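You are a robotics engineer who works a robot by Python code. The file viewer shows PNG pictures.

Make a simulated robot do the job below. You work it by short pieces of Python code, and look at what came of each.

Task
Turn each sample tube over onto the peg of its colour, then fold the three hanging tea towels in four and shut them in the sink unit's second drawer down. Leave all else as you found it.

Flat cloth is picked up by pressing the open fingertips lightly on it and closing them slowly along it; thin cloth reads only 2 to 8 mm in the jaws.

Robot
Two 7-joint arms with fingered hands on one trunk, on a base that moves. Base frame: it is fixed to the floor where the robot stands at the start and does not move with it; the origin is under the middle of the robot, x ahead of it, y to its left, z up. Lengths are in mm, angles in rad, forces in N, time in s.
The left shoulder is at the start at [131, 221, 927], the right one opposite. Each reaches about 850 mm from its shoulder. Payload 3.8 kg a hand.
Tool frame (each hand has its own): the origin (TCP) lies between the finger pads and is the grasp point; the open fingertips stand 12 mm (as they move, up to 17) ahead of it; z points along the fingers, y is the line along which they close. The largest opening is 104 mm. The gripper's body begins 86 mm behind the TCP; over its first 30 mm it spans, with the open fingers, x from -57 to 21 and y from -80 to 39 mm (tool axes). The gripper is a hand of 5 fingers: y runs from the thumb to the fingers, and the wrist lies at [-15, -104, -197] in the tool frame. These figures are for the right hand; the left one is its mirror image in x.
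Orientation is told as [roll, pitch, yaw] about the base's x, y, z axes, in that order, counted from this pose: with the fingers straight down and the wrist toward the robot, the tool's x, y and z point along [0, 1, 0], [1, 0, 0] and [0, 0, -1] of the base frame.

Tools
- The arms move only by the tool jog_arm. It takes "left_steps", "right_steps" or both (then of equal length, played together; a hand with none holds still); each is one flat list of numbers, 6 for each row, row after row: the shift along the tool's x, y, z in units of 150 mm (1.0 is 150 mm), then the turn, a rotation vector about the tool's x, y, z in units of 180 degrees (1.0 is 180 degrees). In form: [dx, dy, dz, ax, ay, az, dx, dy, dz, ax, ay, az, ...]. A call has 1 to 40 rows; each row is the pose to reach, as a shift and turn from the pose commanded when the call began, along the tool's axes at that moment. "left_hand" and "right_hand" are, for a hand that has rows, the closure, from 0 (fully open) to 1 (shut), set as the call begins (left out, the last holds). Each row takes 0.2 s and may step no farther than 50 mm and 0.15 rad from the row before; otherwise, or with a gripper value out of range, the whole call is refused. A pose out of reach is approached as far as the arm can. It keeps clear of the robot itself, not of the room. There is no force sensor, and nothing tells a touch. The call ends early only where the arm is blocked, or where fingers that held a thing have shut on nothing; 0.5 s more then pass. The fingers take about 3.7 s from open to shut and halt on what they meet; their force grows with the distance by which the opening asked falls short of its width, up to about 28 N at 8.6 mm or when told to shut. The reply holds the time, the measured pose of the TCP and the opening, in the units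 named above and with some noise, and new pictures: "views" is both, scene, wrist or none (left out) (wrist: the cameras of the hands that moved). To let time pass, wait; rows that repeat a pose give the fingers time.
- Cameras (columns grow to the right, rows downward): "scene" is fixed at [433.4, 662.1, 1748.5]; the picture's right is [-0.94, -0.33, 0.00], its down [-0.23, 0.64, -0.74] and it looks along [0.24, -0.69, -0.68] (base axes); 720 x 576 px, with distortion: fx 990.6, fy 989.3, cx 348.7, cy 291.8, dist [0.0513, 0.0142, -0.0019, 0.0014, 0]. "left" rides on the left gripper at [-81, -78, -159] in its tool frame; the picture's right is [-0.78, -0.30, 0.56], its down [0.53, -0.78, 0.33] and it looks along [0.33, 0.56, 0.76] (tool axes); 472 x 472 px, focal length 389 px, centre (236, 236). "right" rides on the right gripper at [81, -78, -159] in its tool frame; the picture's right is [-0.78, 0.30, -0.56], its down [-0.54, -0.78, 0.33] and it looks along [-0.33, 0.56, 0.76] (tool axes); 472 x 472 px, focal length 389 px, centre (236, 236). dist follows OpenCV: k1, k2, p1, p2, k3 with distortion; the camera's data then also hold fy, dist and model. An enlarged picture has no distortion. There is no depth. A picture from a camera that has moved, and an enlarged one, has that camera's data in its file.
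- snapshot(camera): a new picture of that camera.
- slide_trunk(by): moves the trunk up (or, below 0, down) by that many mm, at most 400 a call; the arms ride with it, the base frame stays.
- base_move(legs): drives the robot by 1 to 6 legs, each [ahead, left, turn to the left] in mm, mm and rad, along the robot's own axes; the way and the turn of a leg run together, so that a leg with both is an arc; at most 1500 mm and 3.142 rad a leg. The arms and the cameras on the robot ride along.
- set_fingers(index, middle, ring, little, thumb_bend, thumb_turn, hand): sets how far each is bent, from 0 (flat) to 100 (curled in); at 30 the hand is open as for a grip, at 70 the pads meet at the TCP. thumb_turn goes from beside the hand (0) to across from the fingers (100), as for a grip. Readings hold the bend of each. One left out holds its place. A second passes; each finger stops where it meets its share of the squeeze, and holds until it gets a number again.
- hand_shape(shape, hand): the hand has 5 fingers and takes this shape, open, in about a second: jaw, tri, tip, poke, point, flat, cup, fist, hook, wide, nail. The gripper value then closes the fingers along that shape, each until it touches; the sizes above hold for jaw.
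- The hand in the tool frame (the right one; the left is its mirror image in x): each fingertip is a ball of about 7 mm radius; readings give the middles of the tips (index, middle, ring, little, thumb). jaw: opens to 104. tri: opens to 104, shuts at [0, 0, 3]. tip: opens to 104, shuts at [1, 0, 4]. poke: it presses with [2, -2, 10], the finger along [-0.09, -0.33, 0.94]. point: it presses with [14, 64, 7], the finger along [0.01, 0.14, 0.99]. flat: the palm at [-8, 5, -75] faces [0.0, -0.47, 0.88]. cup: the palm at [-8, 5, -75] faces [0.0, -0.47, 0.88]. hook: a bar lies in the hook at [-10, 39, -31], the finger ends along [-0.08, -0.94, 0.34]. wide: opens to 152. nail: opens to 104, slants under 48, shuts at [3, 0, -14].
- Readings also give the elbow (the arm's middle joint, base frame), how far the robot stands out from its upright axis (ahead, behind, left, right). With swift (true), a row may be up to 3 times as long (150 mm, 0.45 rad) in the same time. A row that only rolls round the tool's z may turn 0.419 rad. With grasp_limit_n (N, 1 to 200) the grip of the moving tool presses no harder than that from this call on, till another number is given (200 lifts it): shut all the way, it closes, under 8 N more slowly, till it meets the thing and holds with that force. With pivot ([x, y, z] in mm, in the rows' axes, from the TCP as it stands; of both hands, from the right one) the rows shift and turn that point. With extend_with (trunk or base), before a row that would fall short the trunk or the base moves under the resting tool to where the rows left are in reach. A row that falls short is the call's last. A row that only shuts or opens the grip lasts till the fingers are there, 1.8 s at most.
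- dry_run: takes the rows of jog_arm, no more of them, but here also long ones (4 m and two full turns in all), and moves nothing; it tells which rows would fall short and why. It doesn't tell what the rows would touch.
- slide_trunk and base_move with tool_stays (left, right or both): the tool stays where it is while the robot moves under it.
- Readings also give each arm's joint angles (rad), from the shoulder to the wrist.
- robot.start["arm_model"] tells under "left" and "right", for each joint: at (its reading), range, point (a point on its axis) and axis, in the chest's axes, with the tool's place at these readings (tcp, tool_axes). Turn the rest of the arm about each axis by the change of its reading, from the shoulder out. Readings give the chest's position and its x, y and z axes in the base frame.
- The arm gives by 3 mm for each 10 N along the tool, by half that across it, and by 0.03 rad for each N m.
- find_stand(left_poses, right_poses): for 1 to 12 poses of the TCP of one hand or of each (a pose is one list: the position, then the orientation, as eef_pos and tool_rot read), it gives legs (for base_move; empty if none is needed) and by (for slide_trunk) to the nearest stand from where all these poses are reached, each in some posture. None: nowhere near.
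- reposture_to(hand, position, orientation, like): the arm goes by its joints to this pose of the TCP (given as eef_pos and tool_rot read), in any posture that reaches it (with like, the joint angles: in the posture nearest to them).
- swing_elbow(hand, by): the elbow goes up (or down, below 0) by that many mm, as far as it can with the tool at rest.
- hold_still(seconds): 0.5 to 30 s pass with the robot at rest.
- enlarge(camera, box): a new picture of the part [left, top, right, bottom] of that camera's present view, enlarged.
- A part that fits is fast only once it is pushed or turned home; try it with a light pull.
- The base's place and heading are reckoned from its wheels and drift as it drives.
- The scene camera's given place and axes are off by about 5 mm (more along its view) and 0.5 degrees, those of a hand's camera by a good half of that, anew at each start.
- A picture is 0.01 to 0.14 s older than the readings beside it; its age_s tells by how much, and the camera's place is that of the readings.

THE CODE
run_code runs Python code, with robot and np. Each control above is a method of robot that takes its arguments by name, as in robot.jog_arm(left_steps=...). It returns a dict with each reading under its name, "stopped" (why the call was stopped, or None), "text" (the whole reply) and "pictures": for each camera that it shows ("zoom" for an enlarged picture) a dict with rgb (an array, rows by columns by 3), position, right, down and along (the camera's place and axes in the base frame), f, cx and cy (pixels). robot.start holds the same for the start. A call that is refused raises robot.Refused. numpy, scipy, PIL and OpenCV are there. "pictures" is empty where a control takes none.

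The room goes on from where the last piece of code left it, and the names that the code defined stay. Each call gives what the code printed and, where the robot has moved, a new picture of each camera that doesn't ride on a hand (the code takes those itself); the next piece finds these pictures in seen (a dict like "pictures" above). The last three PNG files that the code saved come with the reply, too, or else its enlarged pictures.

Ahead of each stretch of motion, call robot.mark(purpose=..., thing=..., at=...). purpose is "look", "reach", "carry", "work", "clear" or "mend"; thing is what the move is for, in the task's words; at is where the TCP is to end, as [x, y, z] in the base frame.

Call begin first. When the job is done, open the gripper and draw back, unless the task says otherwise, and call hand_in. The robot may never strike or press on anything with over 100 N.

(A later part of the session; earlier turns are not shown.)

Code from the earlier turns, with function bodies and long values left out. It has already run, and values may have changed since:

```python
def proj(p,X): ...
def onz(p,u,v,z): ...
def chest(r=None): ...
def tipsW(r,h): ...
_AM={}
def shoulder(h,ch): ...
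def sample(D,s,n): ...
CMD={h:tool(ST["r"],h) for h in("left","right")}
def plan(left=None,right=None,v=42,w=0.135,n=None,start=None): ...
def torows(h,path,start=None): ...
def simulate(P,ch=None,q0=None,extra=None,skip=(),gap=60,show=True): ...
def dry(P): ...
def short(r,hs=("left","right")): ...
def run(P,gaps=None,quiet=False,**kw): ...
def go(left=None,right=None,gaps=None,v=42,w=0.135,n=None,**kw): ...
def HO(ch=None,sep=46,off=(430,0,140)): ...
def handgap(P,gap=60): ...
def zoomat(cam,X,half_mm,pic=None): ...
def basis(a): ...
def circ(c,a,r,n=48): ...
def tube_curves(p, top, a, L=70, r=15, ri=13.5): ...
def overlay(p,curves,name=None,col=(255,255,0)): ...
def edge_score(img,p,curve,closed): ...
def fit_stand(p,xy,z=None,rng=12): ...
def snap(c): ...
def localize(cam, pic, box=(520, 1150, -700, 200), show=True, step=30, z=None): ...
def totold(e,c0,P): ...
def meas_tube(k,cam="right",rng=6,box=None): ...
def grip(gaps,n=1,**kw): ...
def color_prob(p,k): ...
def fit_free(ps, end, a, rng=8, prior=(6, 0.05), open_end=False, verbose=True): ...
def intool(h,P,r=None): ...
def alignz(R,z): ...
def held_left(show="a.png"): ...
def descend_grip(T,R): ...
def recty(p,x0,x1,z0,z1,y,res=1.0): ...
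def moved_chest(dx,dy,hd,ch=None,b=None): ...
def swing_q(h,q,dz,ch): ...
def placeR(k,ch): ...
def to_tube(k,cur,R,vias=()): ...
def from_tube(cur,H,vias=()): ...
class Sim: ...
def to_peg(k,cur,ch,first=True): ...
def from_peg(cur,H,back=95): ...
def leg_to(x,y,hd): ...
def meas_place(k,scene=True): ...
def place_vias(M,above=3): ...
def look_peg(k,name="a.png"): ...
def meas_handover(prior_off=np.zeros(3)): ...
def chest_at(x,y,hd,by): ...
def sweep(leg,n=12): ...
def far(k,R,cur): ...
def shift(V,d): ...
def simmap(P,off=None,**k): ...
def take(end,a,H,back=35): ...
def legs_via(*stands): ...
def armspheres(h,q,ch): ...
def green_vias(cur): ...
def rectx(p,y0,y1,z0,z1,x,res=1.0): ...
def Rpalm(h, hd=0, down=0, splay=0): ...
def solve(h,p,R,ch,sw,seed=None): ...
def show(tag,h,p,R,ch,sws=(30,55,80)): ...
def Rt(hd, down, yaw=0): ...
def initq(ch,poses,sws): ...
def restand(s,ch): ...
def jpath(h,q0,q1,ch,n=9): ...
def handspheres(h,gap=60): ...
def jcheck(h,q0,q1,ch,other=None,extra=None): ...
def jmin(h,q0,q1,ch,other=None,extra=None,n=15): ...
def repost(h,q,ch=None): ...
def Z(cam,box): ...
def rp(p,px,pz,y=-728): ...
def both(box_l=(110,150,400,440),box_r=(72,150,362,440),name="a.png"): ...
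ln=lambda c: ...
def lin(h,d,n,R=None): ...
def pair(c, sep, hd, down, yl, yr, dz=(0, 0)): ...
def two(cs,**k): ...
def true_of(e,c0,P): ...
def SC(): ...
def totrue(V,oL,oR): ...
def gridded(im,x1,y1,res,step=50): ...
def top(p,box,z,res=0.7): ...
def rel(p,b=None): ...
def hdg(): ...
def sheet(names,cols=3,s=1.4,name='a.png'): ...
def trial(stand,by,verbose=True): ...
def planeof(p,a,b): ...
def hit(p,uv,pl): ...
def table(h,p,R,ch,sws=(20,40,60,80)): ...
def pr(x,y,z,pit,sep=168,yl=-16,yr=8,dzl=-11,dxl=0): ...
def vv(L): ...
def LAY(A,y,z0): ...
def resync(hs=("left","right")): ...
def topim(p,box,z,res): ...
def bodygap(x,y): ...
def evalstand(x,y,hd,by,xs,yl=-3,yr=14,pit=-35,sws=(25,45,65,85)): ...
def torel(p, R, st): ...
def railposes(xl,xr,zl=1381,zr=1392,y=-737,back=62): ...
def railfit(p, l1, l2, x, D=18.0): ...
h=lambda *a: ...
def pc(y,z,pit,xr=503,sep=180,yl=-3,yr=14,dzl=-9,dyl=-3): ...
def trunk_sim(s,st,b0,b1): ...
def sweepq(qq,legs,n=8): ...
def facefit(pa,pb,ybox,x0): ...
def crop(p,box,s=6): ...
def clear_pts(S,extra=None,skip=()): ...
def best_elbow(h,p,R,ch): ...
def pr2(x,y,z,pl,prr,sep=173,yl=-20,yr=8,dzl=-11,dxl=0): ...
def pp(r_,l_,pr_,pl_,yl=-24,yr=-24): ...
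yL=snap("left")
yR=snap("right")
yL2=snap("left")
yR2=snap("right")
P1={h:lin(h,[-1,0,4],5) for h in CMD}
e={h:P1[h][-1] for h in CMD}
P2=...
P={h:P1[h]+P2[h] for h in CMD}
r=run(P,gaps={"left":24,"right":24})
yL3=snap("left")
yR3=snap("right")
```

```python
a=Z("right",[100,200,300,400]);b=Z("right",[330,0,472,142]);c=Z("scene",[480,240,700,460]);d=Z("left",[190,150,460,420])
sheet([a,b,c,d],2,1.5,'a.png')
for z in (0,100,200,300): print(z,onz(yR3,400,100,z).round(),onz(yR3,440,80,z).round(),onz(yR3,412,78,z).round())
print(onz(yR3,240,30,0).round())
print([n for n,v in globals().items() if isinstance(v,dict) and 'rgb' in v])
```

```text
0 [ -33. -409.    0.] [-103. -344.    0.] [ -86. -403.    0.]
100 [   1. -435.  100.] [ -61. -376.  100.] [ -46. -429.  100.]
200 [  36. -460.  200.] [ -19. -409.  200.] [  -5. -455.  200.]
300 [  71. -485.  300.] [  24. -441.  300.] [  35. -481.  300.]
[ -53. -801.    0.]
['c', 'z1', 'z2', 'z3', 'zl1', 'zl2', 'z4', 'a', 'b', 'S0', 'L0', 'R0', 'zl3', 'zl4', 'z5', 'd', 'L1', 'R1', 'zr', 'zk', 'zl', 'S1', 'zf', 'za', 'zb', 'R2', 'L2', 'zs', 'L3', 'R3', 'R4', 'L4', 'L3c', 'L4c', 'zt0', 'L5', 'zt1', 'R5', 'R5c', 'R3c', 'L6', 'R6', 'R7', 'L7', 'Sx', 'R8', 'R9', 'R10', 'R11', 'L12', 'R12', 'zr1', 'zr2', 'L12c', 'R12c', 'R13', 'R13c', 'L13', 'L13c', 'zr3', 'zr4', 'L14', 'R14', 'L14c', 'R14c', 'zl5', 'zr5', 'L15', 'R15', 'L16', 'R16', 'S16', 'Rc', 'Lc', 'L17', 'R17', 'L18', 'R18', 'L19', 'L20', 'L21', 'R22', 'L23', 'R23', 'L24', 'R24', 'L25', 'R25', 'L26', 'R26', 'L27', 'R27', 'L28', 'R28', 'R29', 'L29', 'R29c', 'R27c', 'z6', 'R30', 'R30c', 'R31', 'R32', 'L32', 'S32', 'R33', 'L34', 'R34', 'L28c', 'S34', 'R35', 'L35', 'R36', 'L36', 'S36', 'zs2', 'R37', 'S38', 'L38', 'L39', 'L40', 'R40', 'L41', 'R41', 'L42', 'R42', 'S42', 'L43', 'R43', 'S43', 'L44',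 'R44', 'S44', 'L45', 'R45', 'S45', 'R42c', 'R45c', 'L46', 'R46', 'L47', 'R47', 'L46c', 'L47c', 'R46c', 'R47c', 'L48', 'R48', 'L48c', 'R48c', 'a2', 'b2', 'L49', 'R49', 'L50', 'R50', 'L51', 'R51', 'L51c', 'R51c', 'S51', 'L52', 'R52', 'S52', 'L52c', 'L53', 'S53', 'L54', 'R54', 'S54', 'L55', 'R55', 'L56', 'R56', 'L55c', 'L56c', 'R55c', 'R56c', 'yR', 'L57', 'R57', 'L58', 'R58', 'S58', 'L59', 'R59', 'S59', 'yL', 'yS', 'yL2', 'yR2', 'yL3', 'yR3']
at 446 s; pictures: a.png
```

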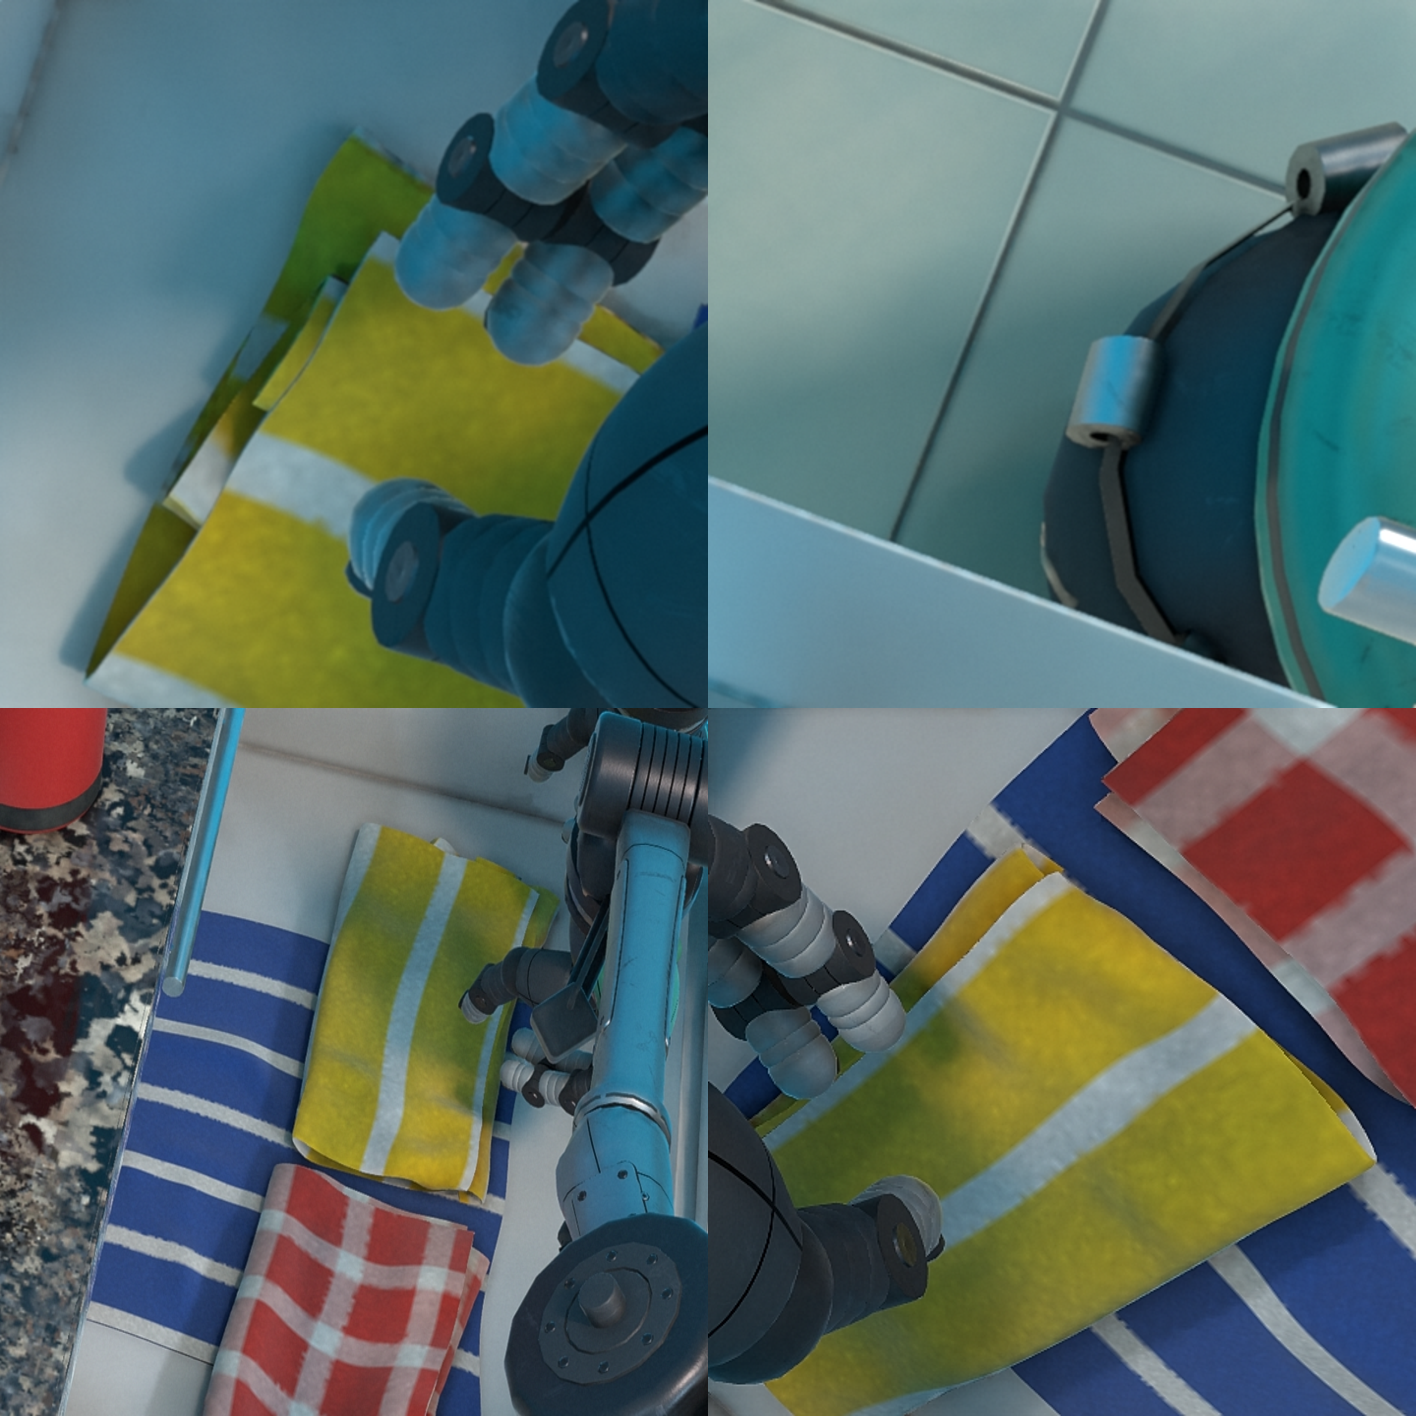

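```python
L=[]
for n,v in list(globals().items()):
    if isinstance(v,dict) and 'rgb' in v and 'position' in v and len(n)>1 and not n.endswith('c'):
        H,W=v['rgb'].shape[:2];k=0
        for P in [(-100,-740,1020),(-200,-740,900),(-330,-740,1020),(-100,-740,750),(-330,-740,750)]:
            P=np.array(P,float)
            if (P-np.array(v['position']))@np.array(v['along'])>10:
                u=np.ravel(proj(v,P[None]))
                if 0<u[0]<W and 0<u[1]<H:k+=1
        if k: L.append((n,k))
print(L)
names=[n for n,k in sorted(L,key=lambda t:-t[1])][:9]
sheet(names,3,1.15,'a.png')
```

```text
[('L27', 1), ('L46', 3), ('L47', 3)]
at 446 s; pictures: a.png
```

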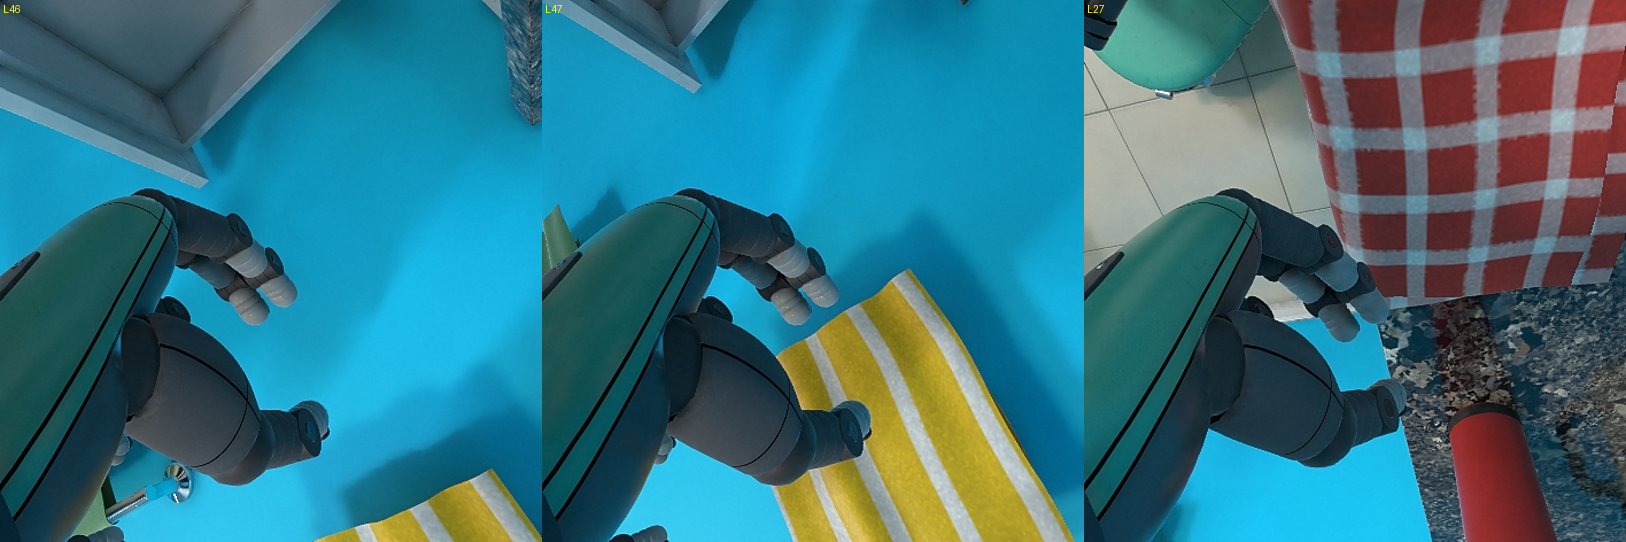

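```python
def trial(st,by,xl=-113,xr=-345,ahead=470,show=True):
    hd=np.degrees(st[2])
    pl,prr=railposes(xl,xr,1014,1023,-740,back=62)
    # ready poses = rail poses pulled back 110 mm
    rd=[(p+[0,110,-25],R) for p,R in (pl,prr)]
    now=[torel(p,R,st) for p,R in rd]
    s=Sim(chest())
    up=[(CMD[h][0]+[-10,0,120],Rt(-10,25,y_)) for h,y_ in(("left",-15),("right",-8))]
    P=s.go("raise",gap=40,left=[up[0],now[0]],right=[up[1],now[1]])
    print("handgap",handgap(P,44),"now",[n[0].round() for n in now])
    print(sweepq(s.q,legs_via(st),6))
    restand(s,chest_at(*st,150))
    if by!=150: trunk_sim(s,st,150,by)
    s.go("in",gap=44,skip=("green",),left=[pl,railposes(xl,xr,1014,1023,-740,back=3)[0]],right=[prr,railposes(xl,xr,1014,1023,-740,back=3)[1]])
    return P,s
for st in [(-200,-100,-np.pi/2),(-200,-60,-np.pi/2),(-150,-80,np.radians(-97)),(-260,-80,np.radians(-85))]:
    print("==",st);trial(st,150)
```

```text
== (-200, -100, -1.5707963267948966)
raise: left 13 rows; hand (38, 'dfwall:16', 0) arm (117, 'slab:6', 6) err 71.8 jm 0.03 q [ 2.27 -0.06 -2.54  2.34 -2.83  1.83  2.8 ] elbow [ 314.  -89. 1234.]
right 13 rows; hand (35, 'dfwall:13', 0) arm (32, 'green:6', 5) err 0.0 jm 0.04 q [-0.03  0.92 -0.48  2.46 -0.73 -0.75 -1.93] elbow [-200. -549.  923.]
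handgap (54, 0) now [array([ 413., -239.,  953.]), array([ 310., -468.,  963.])]
[(-61, -123, -24, (96, 'green:6')), (-89, -132, -38, (130, 'green:6')), (-119, -134, -51, (105, 'green:13')), (-148, -129, -64, (50, 'green:15')), (-176, -117, -77, (58, 'green:15')), (-200, -100, -90, (101, 'green:15'))]
  stand: {'left': (array([-145., -569.,  965.]), (259, 'rail1:6'), (125, 'green:15')), 'right': (array([-360., -582.,  962.]), (314, 'green:13'), (110, 'green:15'))}
in: left 6 rows; hand (23, 'wall:15', 5) arm (244, 'wall:13', 5) err 74.0 jm 0.03 q [ 2.36  0.13 -2.54  1.96 -2.83  1.31  2.59] elbow [  42. -418. 1257.]
right 6 rows; hand (21, 'wall:15', 5) arm (232, 'wall:13', 5) err 0.0 jm 0.09 q [ 0.65  0.73 -0.66  2.05 -0.24 -0.73 -2.24] elbow [-602. -289.  915.]
== (-200, -60, -1.5707963267948966)
raise: left 13 rows; hand (38, 'dfwall:16', 0) arm (117, 'slab:6', 6) err 84.9 jm 0.03 q [ 2.29 -0.04 -2.54  2.24 -2.83  1.7   2.78] elbow [ 316.  -81. 1239.]
right 13 rows; hand (35, 'dfwall:13', 0) arm (34, 'green:6', 4) err 0.0 jm 0.14 q [ 0.1   0.84 -0.49  2.35 -0.6  -0.7  -2.04] elbow [-172. -543.  903.]
handgap (54, 0) now [array([ 449., -256.,  953.]), array([ 347., -484.,  963.])]
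[(-61, -123, -24, (71, 'slab:15')), (-93, -124, -38, (120, 'green:2')), (-125, -118, -51, (103, 'green:13')), (-154, -104, -64, (38, 'green:15')), (-180, -85, -77, (52, 'green:15')), (-200, -60, -90, (101, 'green:15'))]
  stand: {'left': (array([-151., -566.,  966.]), (293, 'rail1:6'), (129, 'green:15')), 'right': (array([-360., -582.,  962.]), (314, 'green:13'), (110, 'green:15'))}
in: left 6 rows; hand (23, 'wall:15', 5) arm (243, 'wall:13', 5) err 77.5 jm 0.03 q [ 2.31  0.13 -2.54  1.81 -2.83  1.2   2.57] elbow [  42. -386. 1243.]
right 6 rows; hand (21, 'wall:15', 5) arm (232, 'wall:13', 5) err 0.0 jm 0.21 q [ 0.74  0.65 -0.68  1.89 -0.2  -0.66 -2.28] elbow [-584. -273.  916.]
== (-150, -80, np.float64(-1.6929693744344996))
raise: left 13 rows; hand (38, 'dfwall:16', 0) arm (118, 'slab:6', 6) err 26.7 jm 0.03 q [ 2.19  0.05 -2.54  2.27 -2.83  1.87  2.67] elbow [ 338.  -64. 1212.]
right 13 rows; hand (35, 'dfwall:13', 0) arm (33, 'green:6', 5) err 0.0 jm 0.15 q [ 0.07  0.82 -0.41  2.33 -0.47 -0.52 -2.16] elbow [-178. -539.  902.]
handgap (54, 0) now [array([ 428., -234.,  953.]), array([ 354., -474.,  963.])]
[(-61, -123, -24, (66, 'slab:15')), (-82, -124, -39, (106, 'green:2')), (-103, -120, -53, (86, 'green:2')), (-122, -111, -68, (30, 'green:15')), (-138, -97, -82, (46, 'green:15')), (-150, -80, -97, (101, 'green:15'))]
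  stand: {'left': (array([-122., -576.,  958.]), (250, 'rail1:6'), (118, 'green:15')), 'right': (array([-360., -582.,  962.]), (314, 'green:13'), (110, 'green:15'))}
in: left 6 rows; hand (23, 'wall:15', 5) arm (241, 'wall:13', 5) err 45.4 jm 0.03 q [ 2.31  0.19 -2.54  1.91 -2.83  1.35  2.5 ] elbow [  70. -433. 1243.]
right 6 rows; hand (21, 'wall:15', 5) arm (232, 'wall:13', 5) err 0.0 jm 0.23 q [ 0.77  0.65 -0.71  1.87 -0.09 -0.57 -2.36] elbow [-556. -251.  920.]
== (-260, -80, np.float64(-1.4835298641951802))
raise: left 13 rows; hand (38, 'dfwall:16', 0) arm (115, 'slab:6', 6) err 159.5 jm 0.03 q [ 2.4  -0.16 -2.54  2.35 -2.83  1.68  2.97] elbow [ 282. -105. 1265.]
right 13 rows; hand (35, 'dfwall:13', 0) arm (34, 'green:6', 5) err 0.0 jm 0.07 q [ 0.15  0.83 -0.67  2.42 -0.76 -0.92 -1.98] elbow [-164. -542.  900.]
handgap (54, 0) now [array([ 448., -238.,  953.]), array([ 326., -456.,  963.])]
[(-61, -123, -24, (103, 'green:6')), (-103, -132, -37, (125, 'green:6')), (-145, -132, -49, (120, 'green:14')), (-187, -123, -61, (60, 'green:15')), (-226, -105, -73, (64, 'green:15')), (-260, -80, -85, (101, 'green:15'))]
  stand: {'left': (array([-196., -549.,  972.]), (316, 'rail1:6'), (146, 'green:15')), 'right': (array([-360., -582.,  962.]), (314, 'green:13'), (110, 'green:15'))}
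in: left 7 rows; hand (23, 'wall:15', 6) arm (246, 'wall:13', 6) err 119.2 jm 0.03 q [ 2.35  0.15 -2.54  1.89 -2.83  1.18  2.64] elbow [  16. -376. 1254.]
right 7 rows; hand (21, 'wall:15', 6) arm (232, 'wall:13', 6) err 0.0 jm 0.12 q [ 0.68  0.64 -0.69  2.01 -0.32 -0.83 -2.22] elbow [-622. -315.  906.]
at 446 s; pictures: none, as the robot has not moved
```

```python
def marg(h,q):
    rg=_AM[h][7];return min((q-rg[:,0]).min(),(rg[:,1]-q).min())
for st in [(-200,-80,-90),(-280,-80,-90),(-280,-80,-75),(-380,-80,-75),(-380,-80,-62),(-150,-80,-100),(-480,-80,-62)]:
  for by in (60,150):
    ch=chest_at(st[0],st[1],np.radians(st[2]),by)
    out=[]
    for yw in (-3,-12,-20):
        R=Rt(-90,-35,yw);p=np.array([-113,-740,1014.])-3*R[:,2];b=None
        for sw in (0,15,30,45,60):
            q,e=solve('left',p,R,ch,sw,[1.1,.3,-1.0,1.5,-2.5,1.0,1.5])
            if q is not None and e<1 and (b is None or marg('left',q)>b[0]): b=(round(marg('left',q),2),sw,q.round(2).tolist())
        out.append((yw,b))
    print(st,by,out)
```

```text
(-200, -80, -90) 60 [(-3, None), (-12, None), (-20, None)]
(-200, -80, -90) 150 [(-3, None), (-12, None), (-20, None)]
(-280, -80, -90) 60 [(-3, None), (-12, None), (-20, (np.float64(0.05), 15, [0.68, 0.24, -0.1, 2.21, -2.81, 0.98, -0.13]))]
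(-280, -80, -90) 150 [(-3, None), (-12, None), (-20, (np.float64(0.16), 0, [0.39, -0.0, 0.0, 1.96, -2.7, 0.7, -0.56]))]
(-280, -80, -75) 60 [(-3, None), (-12, None), (-20, None)]
(-280, -80, -75) 150 [(-3, None), (-12, None), (-20, (np.float64(0.16), 0, [0.56, -0.11, -0.26, 1.71, -2.7, 0.63, -0.58]))]
(-380, -80, -75) 60 [(-3, None), (-12, (np.float64(0.11), 15, [0.84, 0.17, -0.25, 1.97, -2.76, 0.87, -0.12])), (-20, (np.float64(0.35), 30, [0.93, 0.41, -0.34, 1.93, -2.51, 0.78, -0.13]))]
(-380, -80, -75) 150 [(-3, None), (-12, (np.float64(0.27), 0, [0.56, -0.04, -0.11, 1.7, -2.59, 0.63, -0.59])), (-20, (np.float64(0.51), 15, [0.63, 0.18, -0.22, 1.66, -2.36, 0.61, -0.64]))]
(-380, -80, -62) 60 [(-3, None), (-12, (np.float64(0.11), 15, [0.99, -0.02, -0.47, 1.73, -2.76, 0.78, -0.14])), (-20, (np.float64(0.37), 30, [1.12, 0.18, -0.59, 1.69, -2.49, 0.7, -0.18]))]
(-380, -80, -62) 150 [(-3, None), (-12, (np.float64(0.29), 15, [0.78, -0.01, -0.48, 1.45, -2.57, 0.47, -0.39])), (-20, (np.float64(0.56), 30, [0.9, 0.16, -0.64, 1.4, -2.25, 0.42, -0.54]))]
(-150, -80, -100) 60 [(-3, None), (-12, None), (-20, None)]
(-150, -80, -100) 150 [(-3, None), (-12, None), (-20, None)]
(-480, -80, -62) 60 [(-3, (np.float64(0.15), 15, [1.02, 0.06, -0.35, 1.68, -2.71, 0.75, -0.09])), (-12, (np.float64(0.47), 30, [1.12, 0.28, -0.49, 1.63, -2.4, 0.65, -0.2])), (-20, (np.float64(0.86), 60, [1.42, 0.59, -0.93, 1.56, -2.0, 0.38, -0.19]))]
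(-480, -80, -62) 150 [(-3, (np.float64(0.36), 15, [0.81, 0.05, -0.37, 1.38, -2.51, 0.44, -0.37])), (-12, (np.float64(0.76), 45, [1.02, 0.36, -0.77, 1.32, -2.08, 0.26, -0.39])), (-20, (np.float64(0.03), 0, [1.44, 0.55, -1.43, 1.24, -2.83, -0.1, 0.81]))]
at 446 s; pictures: none, as the robot has not moved
```

```python
def railposes2(xl,xr,zl,zr,y,back,yl=-16,yr=14,pit=-35):
    Rl=Rt(-90,pit,yl);Rr=Rt(-90,pit,yr)
    return (np.array([xl,y,zl])-back*Rl[:,2],Rl),(np.array([xr,y,zr])-back*Rr[:,2],Rr)
def trial(st,by,xl=-113,xr=-345,yl=-16):
    st=(st[0],st[1],np.radians(st[2]))
    rd=[(np.array([xl+25,-570,975.]),Rt(-90,-8,-24)),(np.array([xr-15,-570,985.]),Rt(-90,-8,14))]
    now=[torel(p,R,st) for p,R in rd]
    s=Sim(chest())
    up=[(CMD[h][0]+[0,25,120],Rt(-10,30,y_)) for h,y_ in(("left",-20),("right",-8))]
    P=s.go("raise",gap=40,left=[up[0],now[0]],right=[up[1],now[1]])
    print("handgap",handgap(P,44),"now",[n[0].round() for n in now])
    print(sweepq(s.q,legs_via(st),6))
    restand(s,chest_at(*st,150))
    if by!=150: trunk_sim(s,st,150,by)
    A=railposes2(xl,xr,1014,1023,-740,62,yl);B=railposes2(xl,xr,1014,1023,-740,3,yl)
    s.go("in",gap=44,skip=("green",),left=[A[0],B[0]],right=[A[1],B[1]])
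    s.go("out",gap=10,skip=("green",),left=[(B[0][0]-24*B[0][1][:,2],B[0][1]),(B[0][0]+[0,170,90],Rt(-90,-25,yl-6))],right=[(B[1][0]-24*B[1][1][:,2],B[1][1]),(B[1][0]+[0,170,90],Rt(-90,-25,14))])
    return P,s
for st in [(-330,-80,-78),(-380,-70,-72),(-420,-80,-68)]:
    print("==",st);trial(st,150)
```

```text
== (-330, -80, -78)
raise: left 11 rows; hand (35, 'slab:14', 10) arm (110, 'slab:6', 4) err 0.0 jm 0.14 q [ 1.32  1.36 -1.33  2.36 -2.43  0.59  0.72] elbow [ 281.  272. 1080.]
right 11 rows; hand (36, 'dfwall:13', 0) arm (42, 'green:6', 4) err 78.8 jm 0.03 q [ 0.66  0.78 -0.82  2.48 -0.   -1.65 -2.12] elbow [ -64. -572.  922.]
handgap (54, 0) now [array([ 477., -220.,  975.]), array([ 315., -438.,  985.])]
[(-61, -123, -24, (29, 'slab:15')), (-116, -135, -35, (69, 'green:6')), (-172, -137, -46, (91, 'green:6')), (-228, -128, -57, (67, 'green:15')), (-281, -109, -67, (70, 'green:15')), (-330, -80, -78, (100, 'green:15'))]
  stand: {'left': (array([ -88., -572.,  974.]), (268, 'dfront:6'), (126, 'green:15')), 'right': (array([-380., -600.,  955.]), (283, 'green:13'), (101, 'green:15'))}
in: left 7 rows; hand (21, 'wall:15', 6) arm (125, 'dfront:6', 3) err 1.3 jm 0.03 q [ 0.63  0.33 -0.44  1.77 -2.83  0.5   0.04] elbow [  12. -223.  870.]
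right 7 rows; hand (21, 'wall:15', 6) arm (232, 'wall:13', 6) err 0.0 jm 0.05 q [ 0.82  0.71 -0.88  2.02 -0.41 -1.04 -2.03] elbow [-670. -378.  932.]
out: left 7 rows; hand (44, 'wall:15', 0) arm (125, 'dfront:6', 5) err 0.0 jm 0.03 q [ 0.49  0.68 -0.19  2.48 -2.51  1.08  0.19] elbow [  94. -155.  898.]
right 7 rows; hand (44, 'wall:15', 0) arm (245, 'wall:13', 0) err 101.2 jm 0.03 q [ 0.89  0.64 -0.82  2.48 -0.12 -1.77 -2.28] elbow [-649. -394.  935.]
== (-380, -70, -72)
raise: left 11 rows; hand (15, 'slab:13', 10) arm (110, 'slab:6', 4) err 0.0 jm 0.29 q [ 1.37  1.26 -1.34  2.18 -2.14  0.51  0.39] elbow [ 301.  251. 1073.]
right 11 rows; hand (36, 'dfwall:13', 0) arm (43, 'green:6', 4) err 29.7 jm 0.03 q [ 0.73  0.7  -0.89  2.48 -0.06 -1.76 -2.08] elbow [ -37. -563.  918.]
handgap (54, 0) now [array([ 505., -245.,  975.]), array([ 322., -446.,  985.])]
[(-61, -123, -24, (11, 'slab:14')), (-126, -134, -34, (73, 'green:6')), (-193, -134, -43, (87, 'green:6')), (-259, -123, -53, (93, 'green:15')), (-321, -102, -62, (92, 'green:15')), (-380, -70, -72, (116, 'green:15'))]
  stand: {'left': (array([ -88., -572.,  974.]), (268, 'dfront:6'), (126, 'green:15')), 'right': (array([-365., -583.,  973.]), (298, 'green:11'), (117, 'green:15'))}
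in: left 7 rows; hand (21, 'wall:15', 6) arm (173, 'dfront:6', 4) err 0.0 jm 0.03 q [ 0.93  0.51 -0.78  1.58 -2.8   0.33  0.34] elbow [  28. -211.  929.]
right 7 rows; hand (21, 'wall:15', 6) arm (232, 'wall:13', 6) err 0.0 jm 0.06 q [ 0.88  0.72 -0.93  1.99 -0.43 -1.14 -1.97] elbow [-686. -411.  942.]
out: left 7 rows; hand (44, 'wall:15', 0) arm (175, 'dfront:6', 2) err 0.0 jm 0.04 q [ 0.91  1.1  -0.64  2.31 -2.36  0.68  0.44] elbow [ 126.  -95. 1015.]
right 7 rows; hand (44, 'wall:15', 0) arm (245, 'wall:13', 0) err 41.9 jm 0.03 q [ 0.97  0.57 -0.89  2.48 -0.2  -1.87 -2.26] elbow [-641. -429.  941.]
== (-420, -80, -68)
raise: left 12 rows; hand (8, 'slab:13', 10) arm (109, 'slab:6', 5) err 0.0 jm 0.34 q [ 1.39  1.23 -1.35  2.09 -1.89  0.48  0.12] elbow [ 306.  246. 1073.]
right 12 rows; hand (35, 'dfwall:13', 0) arm (44, 'green:6', 4) err 5.8 jm 0.03 q [ 0.79  0.62 -0.97  2.48 -0.13 -1.87 -2.04] elbow [ -14. -552.  914.]
handgap (54, 0) now [array([ 517., -250.,  975.]), array([ 320., -437.,  985.])]
[(-61, -123, -24, (6, 'slab:13')), (-134, -137, -33, (77, 'green:6')), (-208, -139, -42, (83, 'green:6')), (-281, -130, -51, (109, 'green:6')), (-352, -110, -59, (107, 'green:15')), (-420, -80, -68, (124, 'green:15'))]
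  stand: {'left': (array([ -88., -572.,  974.]), (279, 'dfront:6'), (126, 'green:15')), 'right': (array([-360., -574.,  982.]), (283, 'green:6'), (125, 'green:15'))}
in: left 7 rows; hand (21, 'wall:15', 6) arm (205, 'dfront:6', 4) err 0.0 jm 0.03 q [ 1.09  0.58 -1.    1.51 -2.79  0.21  0.5 ] elbow [  18. -203.  964.]
right 7 rows; hand (21, 'wall:15', 6) arm (232, 'wall:13', 6) err 0.0 jm 0.06 q [ 0.93  0.72 -1.01  2.   -0.44 -1.25 -1.93] elbow [-697. -448.  949.]
out: left 7 rows; hand (44, 'wall:15', 0) arm (213, 'dfront:6', 1) err 0.0 jm 0.05 q [ 1.3   1.23 -1.07  2.23 -2.24  0.47  0.45] elbow [ 100.  -64. 1070.]
right 7 rows; hand (44, 'wall:15', 0) arm (245, 'wall:13', 0) err 10.1 jm 0.03 q [ 1.03  0.5  -0.97  2.48 -0.27 -1.97 -2.23] elbow [-630. -464.  946.]
at 446 s; pictures: none, as the robot has not moved
```

```python
G=np.array([(x,y,z) for x in (-600,-750,-900) for y in (-700,-450,-200,50,300) for z in (0,500,1000)],float)
L=[]
for n,v in list(globals().items()):
    if isinstance(v,dict) and 'rgb' in v and 'position' in v and len(n)>1 and not n.endswith('c'):
        H,W=v['rgb'].shape[:2]
        dd=(G-np.array(v['position']))@np.array(v['along']);u=proj(v,G)
        k=int(((dd>10)&(u[:,0]>0)&(u[:,0]<W)&(u[:,1]>0)&(u[:,1]<H)).sum())
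        if k: L.append((n,k))
print(L)
names=[n for n,k in sorted(L,key=lambda t:-t[1])][:6]
if names: sheet(names,3,1.15,'a.png')
```

```text
[('za', 1), ('L16', 8), ('L17', 4), ('L18', 6), ('L19', 7), ('L20', 7), ('L21', 7), ('L23', 7), ('L24', 7), ('L25', 7), ('L26', 9), ('L27', 1), ('L44', 1), ('L45', 2), ('R45', 1), ('L51', 13), ('L52', 9), ('L53', 9), ('L54', 11)]
at 446 s; pictures: a.png
```

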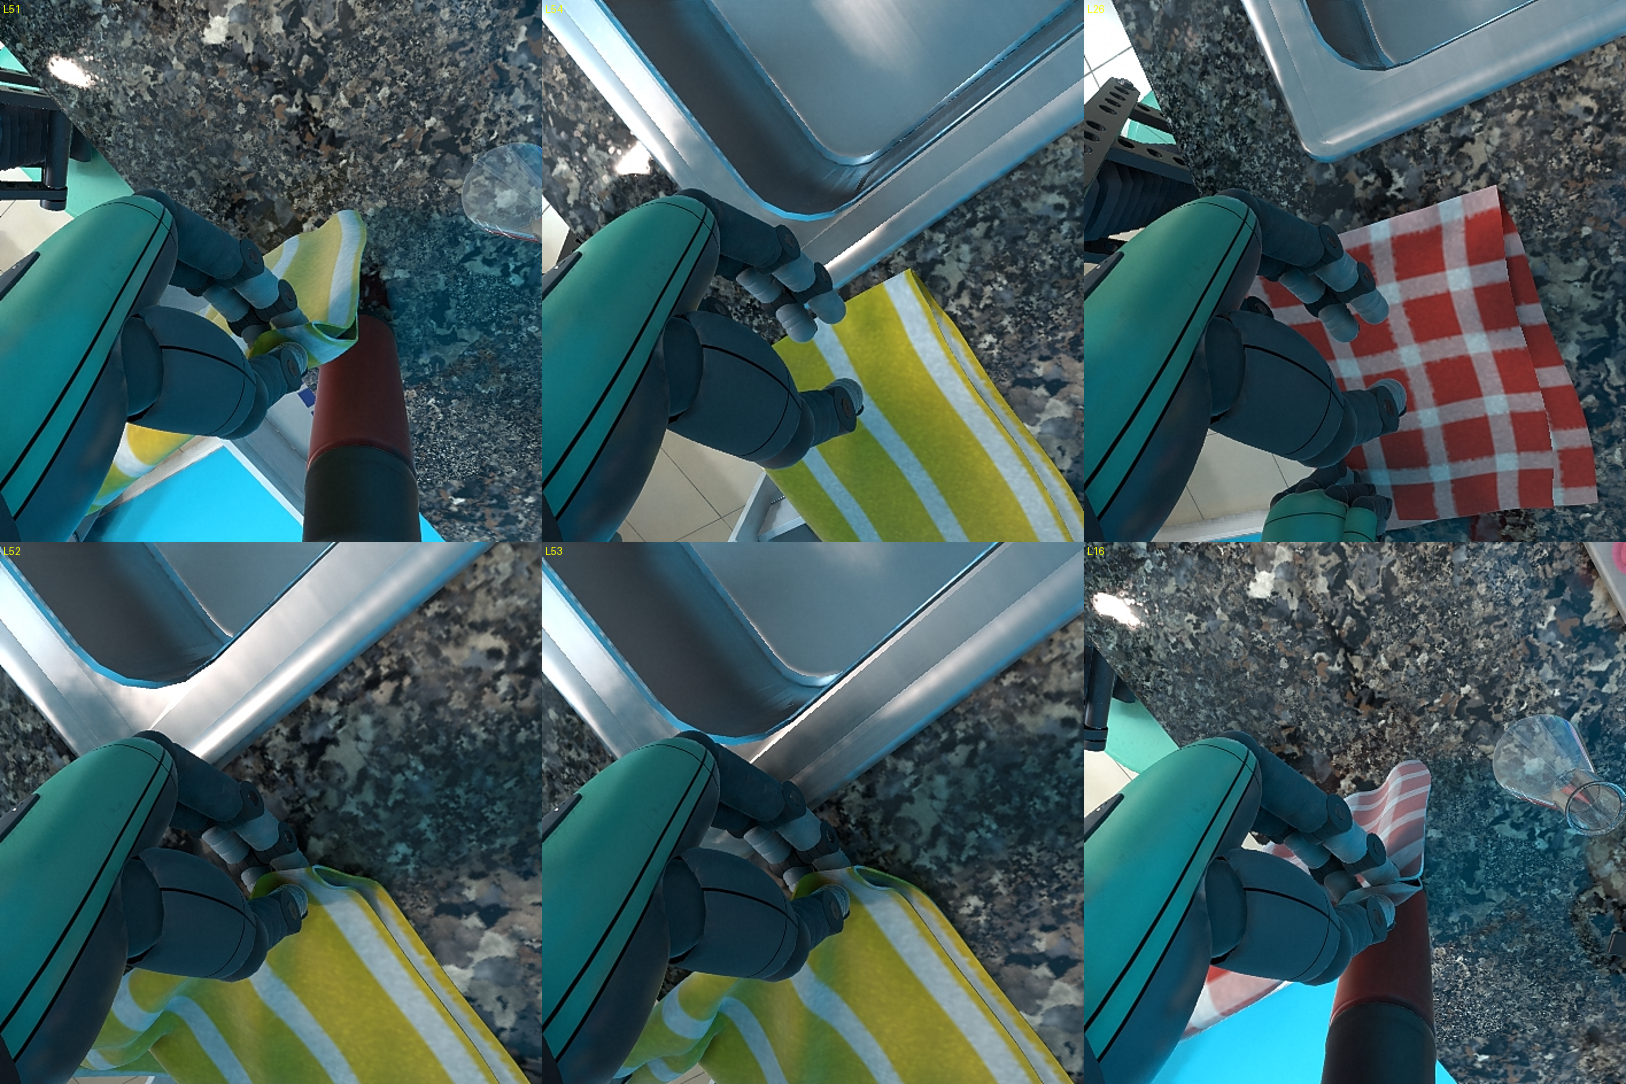

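```python
for st in [(-200,-80,-90),(-230,-110,-90),(-230,-60,-85)]:
  for by in (220,280,330,400):
    ch=chest_at(st[0],st[1],np.radians(st[2]),by)
    out=[]
    for yw in (-10,-18):
        R=Rt(-90,-35,yw);p=np.array([-113,-740,1014.])-3*R[:,2]
        for sw in (0,20,40,60):
            b=None
            for seed in ([1.1,.3,-1.0,1.5,-2.5,1.0,1.5],[.7,.3,-.5,1.5,-1.5,.4,-1.],[.7,.3,-.5,1.5,-.5,.4,-2.]):
                q,e=solve('left',p,R,ch,sw,seed)
                if q is not None and e<1 and q[5]>0 and (b is None or marg('left',q)>b[0]): b=(float(round(marg('left',q),2)),sw,q[3:].round(2).tolist())
            out.append((yw,b))
    print(st,by,shoulder('left',ch).round());print("    ",out)
```

```text
(-200, -80, -90) 220 [  21. -121. 1187.]
     [(-10, None), (-10, None), (-10, None), (-10, None), (-18, None), (-18, None), (-18, None), (-18, None)]
(-200, -80, -90) 280 [  21. -106. 1250.]
     [(-10, None), (-10, None), (-10, None), (-10, None), (-18, (0.03, 0, [1.48, -2.83, 0.21, -0.52])), (-18, None), (-18, None), (-18, None)]
(-200, -80, -90) 330 [  21.  -98. 1301.]
     [(-10, (0.03, 0, [1.26, -0.46, 0.01, -2.97])), (-10, (0.03, 20, [1.26, -0.46, 0.01, -2.97])), (-10, (0.03, 40, [1.26, -0.46, 0.01, -2.97])), (-10, (0.03, 60, [1.26, -0.46, 0.01, -2.97])), (-18, (0.35, 0, [1.28, -2.13, 0.05, -1.19])), (-18, (0.03, 20, [1.28, -2.83, 0.03, -0.43])), (-18, (0.03, 40, [1.28, -2.83, 0.03, -0.43])), (-18, (0.03, 60, [1.28, -2.83, 0.03, -0.43]))]
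(-200, -80, -90) 400 [  21.  -92. 1372.]
     [(-10, None), (-10, None), (-10, None), (-10, None), (-18, None), (-18, None), (-18, None), (-18, None)]
(-230, -110, -90) 220 [  -9. -151. 1187.]
     [(-10, None), (-10, None), (-10, None), (-10, None), (-18, None), (-18, None), (-18, None), (-18, None)]
(-230, -110, -90) 280 [  -9. -136. 1250.]
     [(-10, None), (-10, None), (-10, None), (-10, None), (-18, (0.16, 0, [1.63, -2.7, 0.25, -0.62])), (-18, None), (-18, None), (-18, None)]
(-230, -110, -90) 330 [  -9. -128. 1301.]
     [(-10, (0.03, 0, [1.43, -2.83, 0.03, -0.52])), (-10, (0.03, 20, [1.43, -2.83, 0.03, -0.52])), (-10, (0.03, 40, [1.43, -2.83, 0.03, -0.52])), (-10, (0.03, 60, [1.43, -2.83, 0.03, -0.52])), (-18, (0.38, 0, [1.44, -2.09, 0.12, -1.23])), (-18, (0.03, 20, [1.44, -2.83, 0.06, -0.37])), (-18, (0.03, 40, [1.44, -2.83, 0.06, -0.37])), (-18, (0.03, 60, [1.44, -2.83, 0.06, -0.37]))]
(-230, -110, -90) 400 [  -9. -122. 1372.]
     [(-10, None), (-10, None), (-10, None), (-10, None), (-18, (0.22, 0, [1.12, -0.55, 0.21, -2.78])), (-18, None), (-18, None), (-18, None)]
(-230, -60, -85) 220 [  -6.  -82. 1187.]
     [(-10, None), (-10, None), (-10, None), (-10, None), (-18, (0.04, 0, [1.55, -2.82, 0.37, -0.49])), (-18, None), (-18, None), (-18, None)]
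(-230, -60, -85) 280 [  -8.  -67. 1250.]
     [(-10, None), (-10, None), (-10, None), (-10, None), (-18, (0.33, 0, [1.32, -2.46, 0.2, -0.86])), (-18, None), (-18, None), (-18, None)]
(-230, -60, -85) 330 [  -8.  -59. 1301.]
     [(-10, (0.03, 0, [1.08, -0.37, 0.05, -2.97])), (-10, (0.03, 20, [1.08, -0.37, 0.05, -2.97])), (-10, (0.03, 40, [1.08, -0.37, 0.05, -2.97])), (-10, (0.03, 60, [1.08, -0.37, 0.05, -2.97])), (-18, (0.32, 0, [1.09, -1.39, 0.13, -1.94])), (-18, (0.03, 20, [1.09, -0.16, 0.04, -2.97])), (-18, (0.03, 40, [1.09, -0.16, 0.04, -2.97])), (-18, (0.03, 60, [1.09, -0.16, 0.04, -2.97]))]
(-230, -60, -85) 400 [  -9.  -53. 1372.]
     [(-10, None), (-10, None), (-10, None), (-10, None), (-18, (0.03, 0, [0.63, -0.38, 0.36, -2.97])), (-18, None), (-18, None), (-18, None)]
at 446 s; pictures: none, as the robot has not moved
```

```python
def railposes2(xl,xr,zl,zr,y,back,yl=-20,yr=10,pl=-20,prr=-26):
    Rl=Rt(-90,pl,yl);Rr=Rt(-90,prr,yr)
    return (np.array([xl,y,zl])-back*Rl[:,2],Rl),(np.array([xr,y,zr])-back*Rr[:,2],Rr)
def trial(st,by,xl=-113,xr=-345):
    st=(st[0],st[1],np.radians(st[2]))
    rd=[(np.array([xl+20,-580,862.]),Rt(-90,-10,-24)),(np.array([xr-5,-580,872.]),Rt(-90,-14,10))]
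    now=[torel(p,R,st) for p,R in rd]
    s=Sim(chest())
    up=[(CMD[h][0]+[8,20,85],Rt(-10,35,y_)) for h,y_ in(("left",-20),("right",-10))]
    P=s.go("raise",gap=44,left=[up[0],now[0]],right=[up[1],now[1]])
    print("handgap",handgap(P,44),"now",[n[0].round() for n in now])
    print(sweepq(s.q,legs_via(st),8))
    restand(s,chest_at(*st,150))
    if by!=150: trunk_sim(s,st,150,by)
    A=railposes2(xl,xr,1014,1023,-740,62);B=railposes2(xl,xr,1014,1023,-740,3)
    s.go("in",gap=44,skip=("green",),left=[A[0],B[0]],right=[A[1],B[1]])
    s.go("out",gap=10,skip=("green",),left=[(B[0][0]-24*B[0][1][:,2],B[0][1]),(B[0][0]+[0,150,110],Rt(-90,-15,-24))],right=[(B[1][0]-24*B[1][1][:,2],B[1][1]),(B[1][0]+[0,150,110],Rt(-90,-20,10))])
    return P,s
for st in [(-235,-80,-88)]:
    print("==",st);P,s=trial(st,280)
dry(P)
```

```text
== (-235, -80, -88)
raise: left 10 rows; hand (42, 'dfwall:16', 0) arm (109, 'slab:6', 4) err 115.9 jm 0.03 q [-0.08  0.43 -0.23  2.33 -2.83  0.84  0.01] elbow [ 97. 175. 844.]
right 10 rows; hand (37, 'dfwall:13', 0) arm (51, 'green:6', 3) err 0.0 jm 0.16 q [ 0.28  0.83 -0.8   2.35 -0.38 -1.08 -2.04] elbow [-141. -550.  901.]
handgap (55, 0) now [array([ 450., -219.,  862.]), array([ 336., -449.,  872.])]
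[(-61, -123, -24, (66, 'slab:28')), (-87, -129, -34, (71, 'dfront:16')), (-114, -131, -43, (83, 'dfront:6')), (-141, -129, -52, (65, 'dfront:16')), (-167, -123, -61, (66, 'dfront:13')), (-192, -112, -70, (68, 'green:15')), (-215, -98, -79, (72, 'dfront:6')), (-235, -80, -88, (80, 'dfront:6'))]
  stand: {'left': (array([ -98., -580.,  860.]), (79, 'dfront:6'), (118, 'green:15')), 'right': (array([-350., -582.,  871.]), (312, 'green:13'), (116, 'green:15'))}
  stand: {'left': (array([ -98., -580.,  990.]), (193, 'dfront:6'), (118, 'green:15')), 'right': (array([-350., -582., 1001.]), (312, 'green:13'), (116, 'green:15'))}
in: left 6 rows; hand (27, 'wall:15', 5) arm (193, 'dfront:6', 0) err 4.8 jm 0.03 q [ 0.31 -0.05 -0.12  1.61 -2.83  0.65 -0.44] elbow [ -28. -202.  976.]
right 6 rows; hand (25, 'wall:15', 5) arm (235, 'wall:13', 5) err 0.0 jm 0.35 q [ 0.57  0.53 -0.83  1.64 -0.45 -0.68 -2.  ] elbow [-580. -265. 1032.]
out: left 7 rows; hand (47, 'wall:15', 0) arm (200, 'dfront:6', 6) err 23.6 jm 0.03 q [ 0.14  0.33 -0.26  2.36 -2.83  1.15  0.02] elbow [  75. -149.  975.]
right 7 rows; hand (47, 'wall:15', 0) arm (249, 'wall:13', 0) err 0.0 jm 0.12 q [ 0.47  0.8  -0.76  2.4  -0.13 -1.23 -2.17] elbow [-646. -229. 1060.]
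DRY: left hand would fall short: row 8, 9, 10 (row 8: joint 5 at its end (1 is at the shoulder); short by 33.0 mm and 0.122 rad; another posture of the arm reaches the last pose; with extend_with the robot looks for a place from which the rows are in reach)
at 446 s; pictures: scene
```

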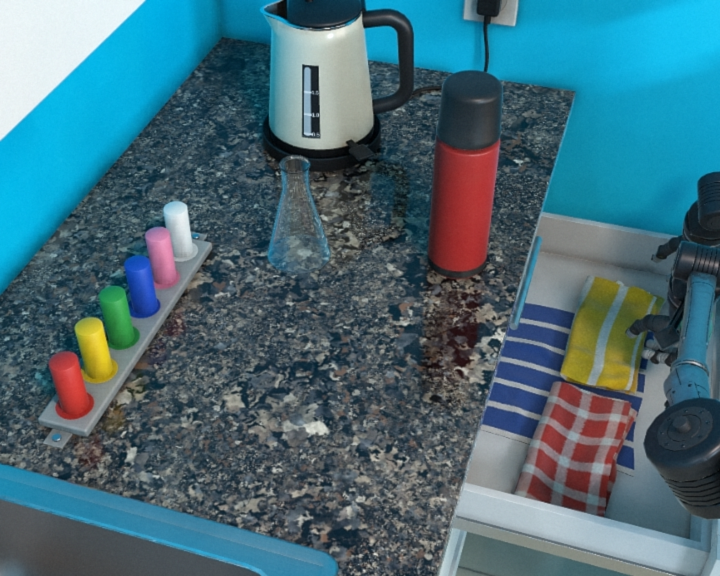

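```python
def railposes2(xl,xr,zl,zr,y,back,yl=-26,yr=12,pl=-22,prr=-28):
    Rl=Rt(-90,pl,yl);Rr=Rt(-90,prr,yr)
    return (np.array([xl,y,zl])-back*Rt(-90,pl,0)[:,2],Rl),(np.array([xr,y,zr])-back*Rt(-90,prr,0)[:,2],Rr)
def trial(st,by,xl=-113,xr=-345):
    st=(st[0],st[1],np.radians(st[2]))
    rd=[(np.array([xl-5,-590,862.]),Rt(-90,-8,-36)),(np.array([xr-15,-590,872.]),Rt(-90,-12,12))]
    now=[torel(p,R,st) for p,R in rd]
    s=Sim(chest())
    up=[(CMD[h][0]+[8,20,85],Rt(-10,35,y_)) for h,y_ in(("left",-26),("right",-10))]
    P=s.go("raise",gap=44,left=[up[0],now[0]],right=[up[1],now[1]])
    print("handgap",handgap(P,44),"now",[n[0].round() for n in now])
    print(sweepq(s.q,legs_via(st),8))
    restand(s,chest_at(*st,150))
    if by!=150: trunk_sim(s,st,150,by)
    A=railposes2(xl,xr,1014,1023,-740,62);B=railposes2(xl,xr,1014,1023,-740,3)
    s.go("in",gap=44,skip=("green",),left=[A[0],B[0]],right=[A[1],B[1]])
    s.go("out",gap=10,skip=("green",),left=[(B[0][0]-24*B[0][1][:,2],B[0][1]),(B[0][0]+[0,150,110],Rt(-90,-12,-32))],right=[(B[1][0]-24*B[1][1][:,2],B[1][1]),(B[1][0]+[0,150,110],Rt(-90,-20,10))])
    return P,s
for st in [(-260,-75,-86)]:
    print("==",st);P,s=trial(st,300)
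o=dry(P)
```

```text
== (-260, -75, -86)
raise: left 11 rows; hand (30, 'slab:2', 10) arm (110, 'slab:6', 4) err 0.9 jm 0.03 q [ 0.95  1.19 -1.28  2.21 -2.83  0.49  0.8 ] elbow [ 287.  248. 1019.]
right 11 rows; hand (36, 'dfwall:13', 0) arm (51, 'green:6', 3) err 0.0 jm 0.18 q [ 0.32  0.83 -0.78  2.34 -0.29 -1.09 -2.08] elbow [-133. -553.  903.]
handgap (56, 0) now [array([ 460., -244.,  862.]), array([ 344., -456.,  872.])]
[(-61, -123, -24, (30, 'slab:2')), (-91, -130, -33, (56, 'slab:2')), (-121, -132, -42, (90, 'dfront:17')), (-152, -129, -51, (68, 'dfront:16')), (-182, -122, -60, (64, 'green:15')), (-210, -111, -68, (61, 'green:15')), (-236, -95, -77, (74, 'green:15')), (-260, -75, -86, (104, 'green:15'))]
  stand: {'left': (array([-118., -592.,  861.]), (208, 'dfront:6'), (105, 'green:15')), 'right': (array([-360., -592.,  871.]), (299, 'green:13'), (107, 'green:15'))}
  stand: {'left': (array([-118., -592., 1011.]), (271, 'green:13'), (105, 'green:15')), 'right': (array([-360., -592., 1021.]), (301, 'green:13'), (107, 'green:15'))}
in: left 6 rows; hand (25, 'wall:15', 5) arm (222, 'wall:13', 5) err 0.0 jm 0.03 q [ 0.57  0.49 -0.72  1.46 -2.74  0.34  0.14] elbow [  94. -227. 1054.]
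right 6 rows; hand (24, 'wall:15', 5) arm (235, 'wall:13', 5) err 0.0 jm 0.4 q [ 0.53  0.48 -0.82  1.54 -0.6  -0.61 -1.92] elbow [-584. -265. 1044.]
out: left 7 rows; hand (45, 'wall:15', 0) arm (236, 'wall:13', 0) err 0.0 jm 0.11 q [ 0.42  0.93 -0.55  2.24 -2.49  0.82  0.3 ] elbow [ 193. -158. 1107.]
right 7 rows; hand (46, 'wall:15', 0) arm (249, 'wall:13', 0) err 0.0 jm 0.18 q [ 0.42  0.72 -0.79  2.33 -0.23 -1.23 -2.17] elbow [-647. -231. 1062.]
DRY: every row is in reach
at 446 s; pictures: scene
```

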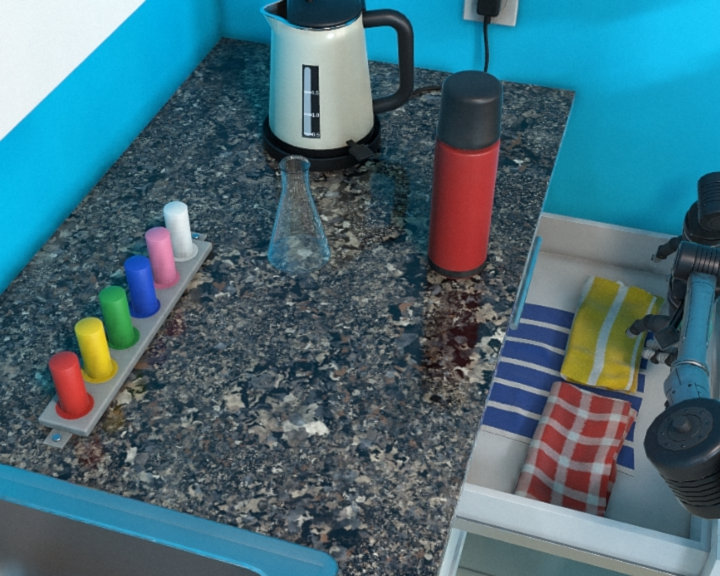

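```python
robot.mark(purpose="reach",thing="green tea towel",at=[-360,-590,872])
r=run(P,gaps={"left":44,"right":44},grasp_limit_n=6)
stG=(-260,-75,np.radians(-86))
lg=legs_via(stG);print(lg);print(sweep(lg[0],10))
gL0=snap("left");gR0=snap("right");sheet([gL0,gR0],2,1.4,'a.png')
```

```text
t 449.5 stopped None chest [-38.9, -132.6, 1117.9] base [-60.8, -123.0, -0.427]
   left [459.4, -244.5, 862.0] [-2.496, 1.428, -0.478] gap 42.9 elb [290.0, 247.1, 1024.1] q [1.004, 1.19, -1.339, 2.21, -2.869, 0.489, 0.845]
   right [344.5, -456.5, 872.9] [2.937, 1.36, -0.496] gap 42.9 elb [-132.0, -553.1, 902.1] q [0.319, 0.824, -0.784, 2.337, -0.295, -1.094, -2.082]
[[-160.6331634377269, -143.0420507275251, -1.0739831567151235]]
[(-61, -123, -24, (31, 'slab:2')), (-84, -129, -31, (50, 'slab:2')), (-108, -132, -38, (77, 'dfront:16')), (-132, -132, -45, (82, 'dfront:6')), (-155, -129, -52, (66, 'dfront:16')), (-179, -123, -59, (65, 'green:15')), (-201, -115, -65, (60, 'green:15')), (-222, -104, -72, (64, 'green:15')), (-242, -91, -79, (79, 'green:15')), (-260, -75, -86, (104, 'green:15'))]
at 450 s; pictures: scene, left.png, right.png, a.png
```

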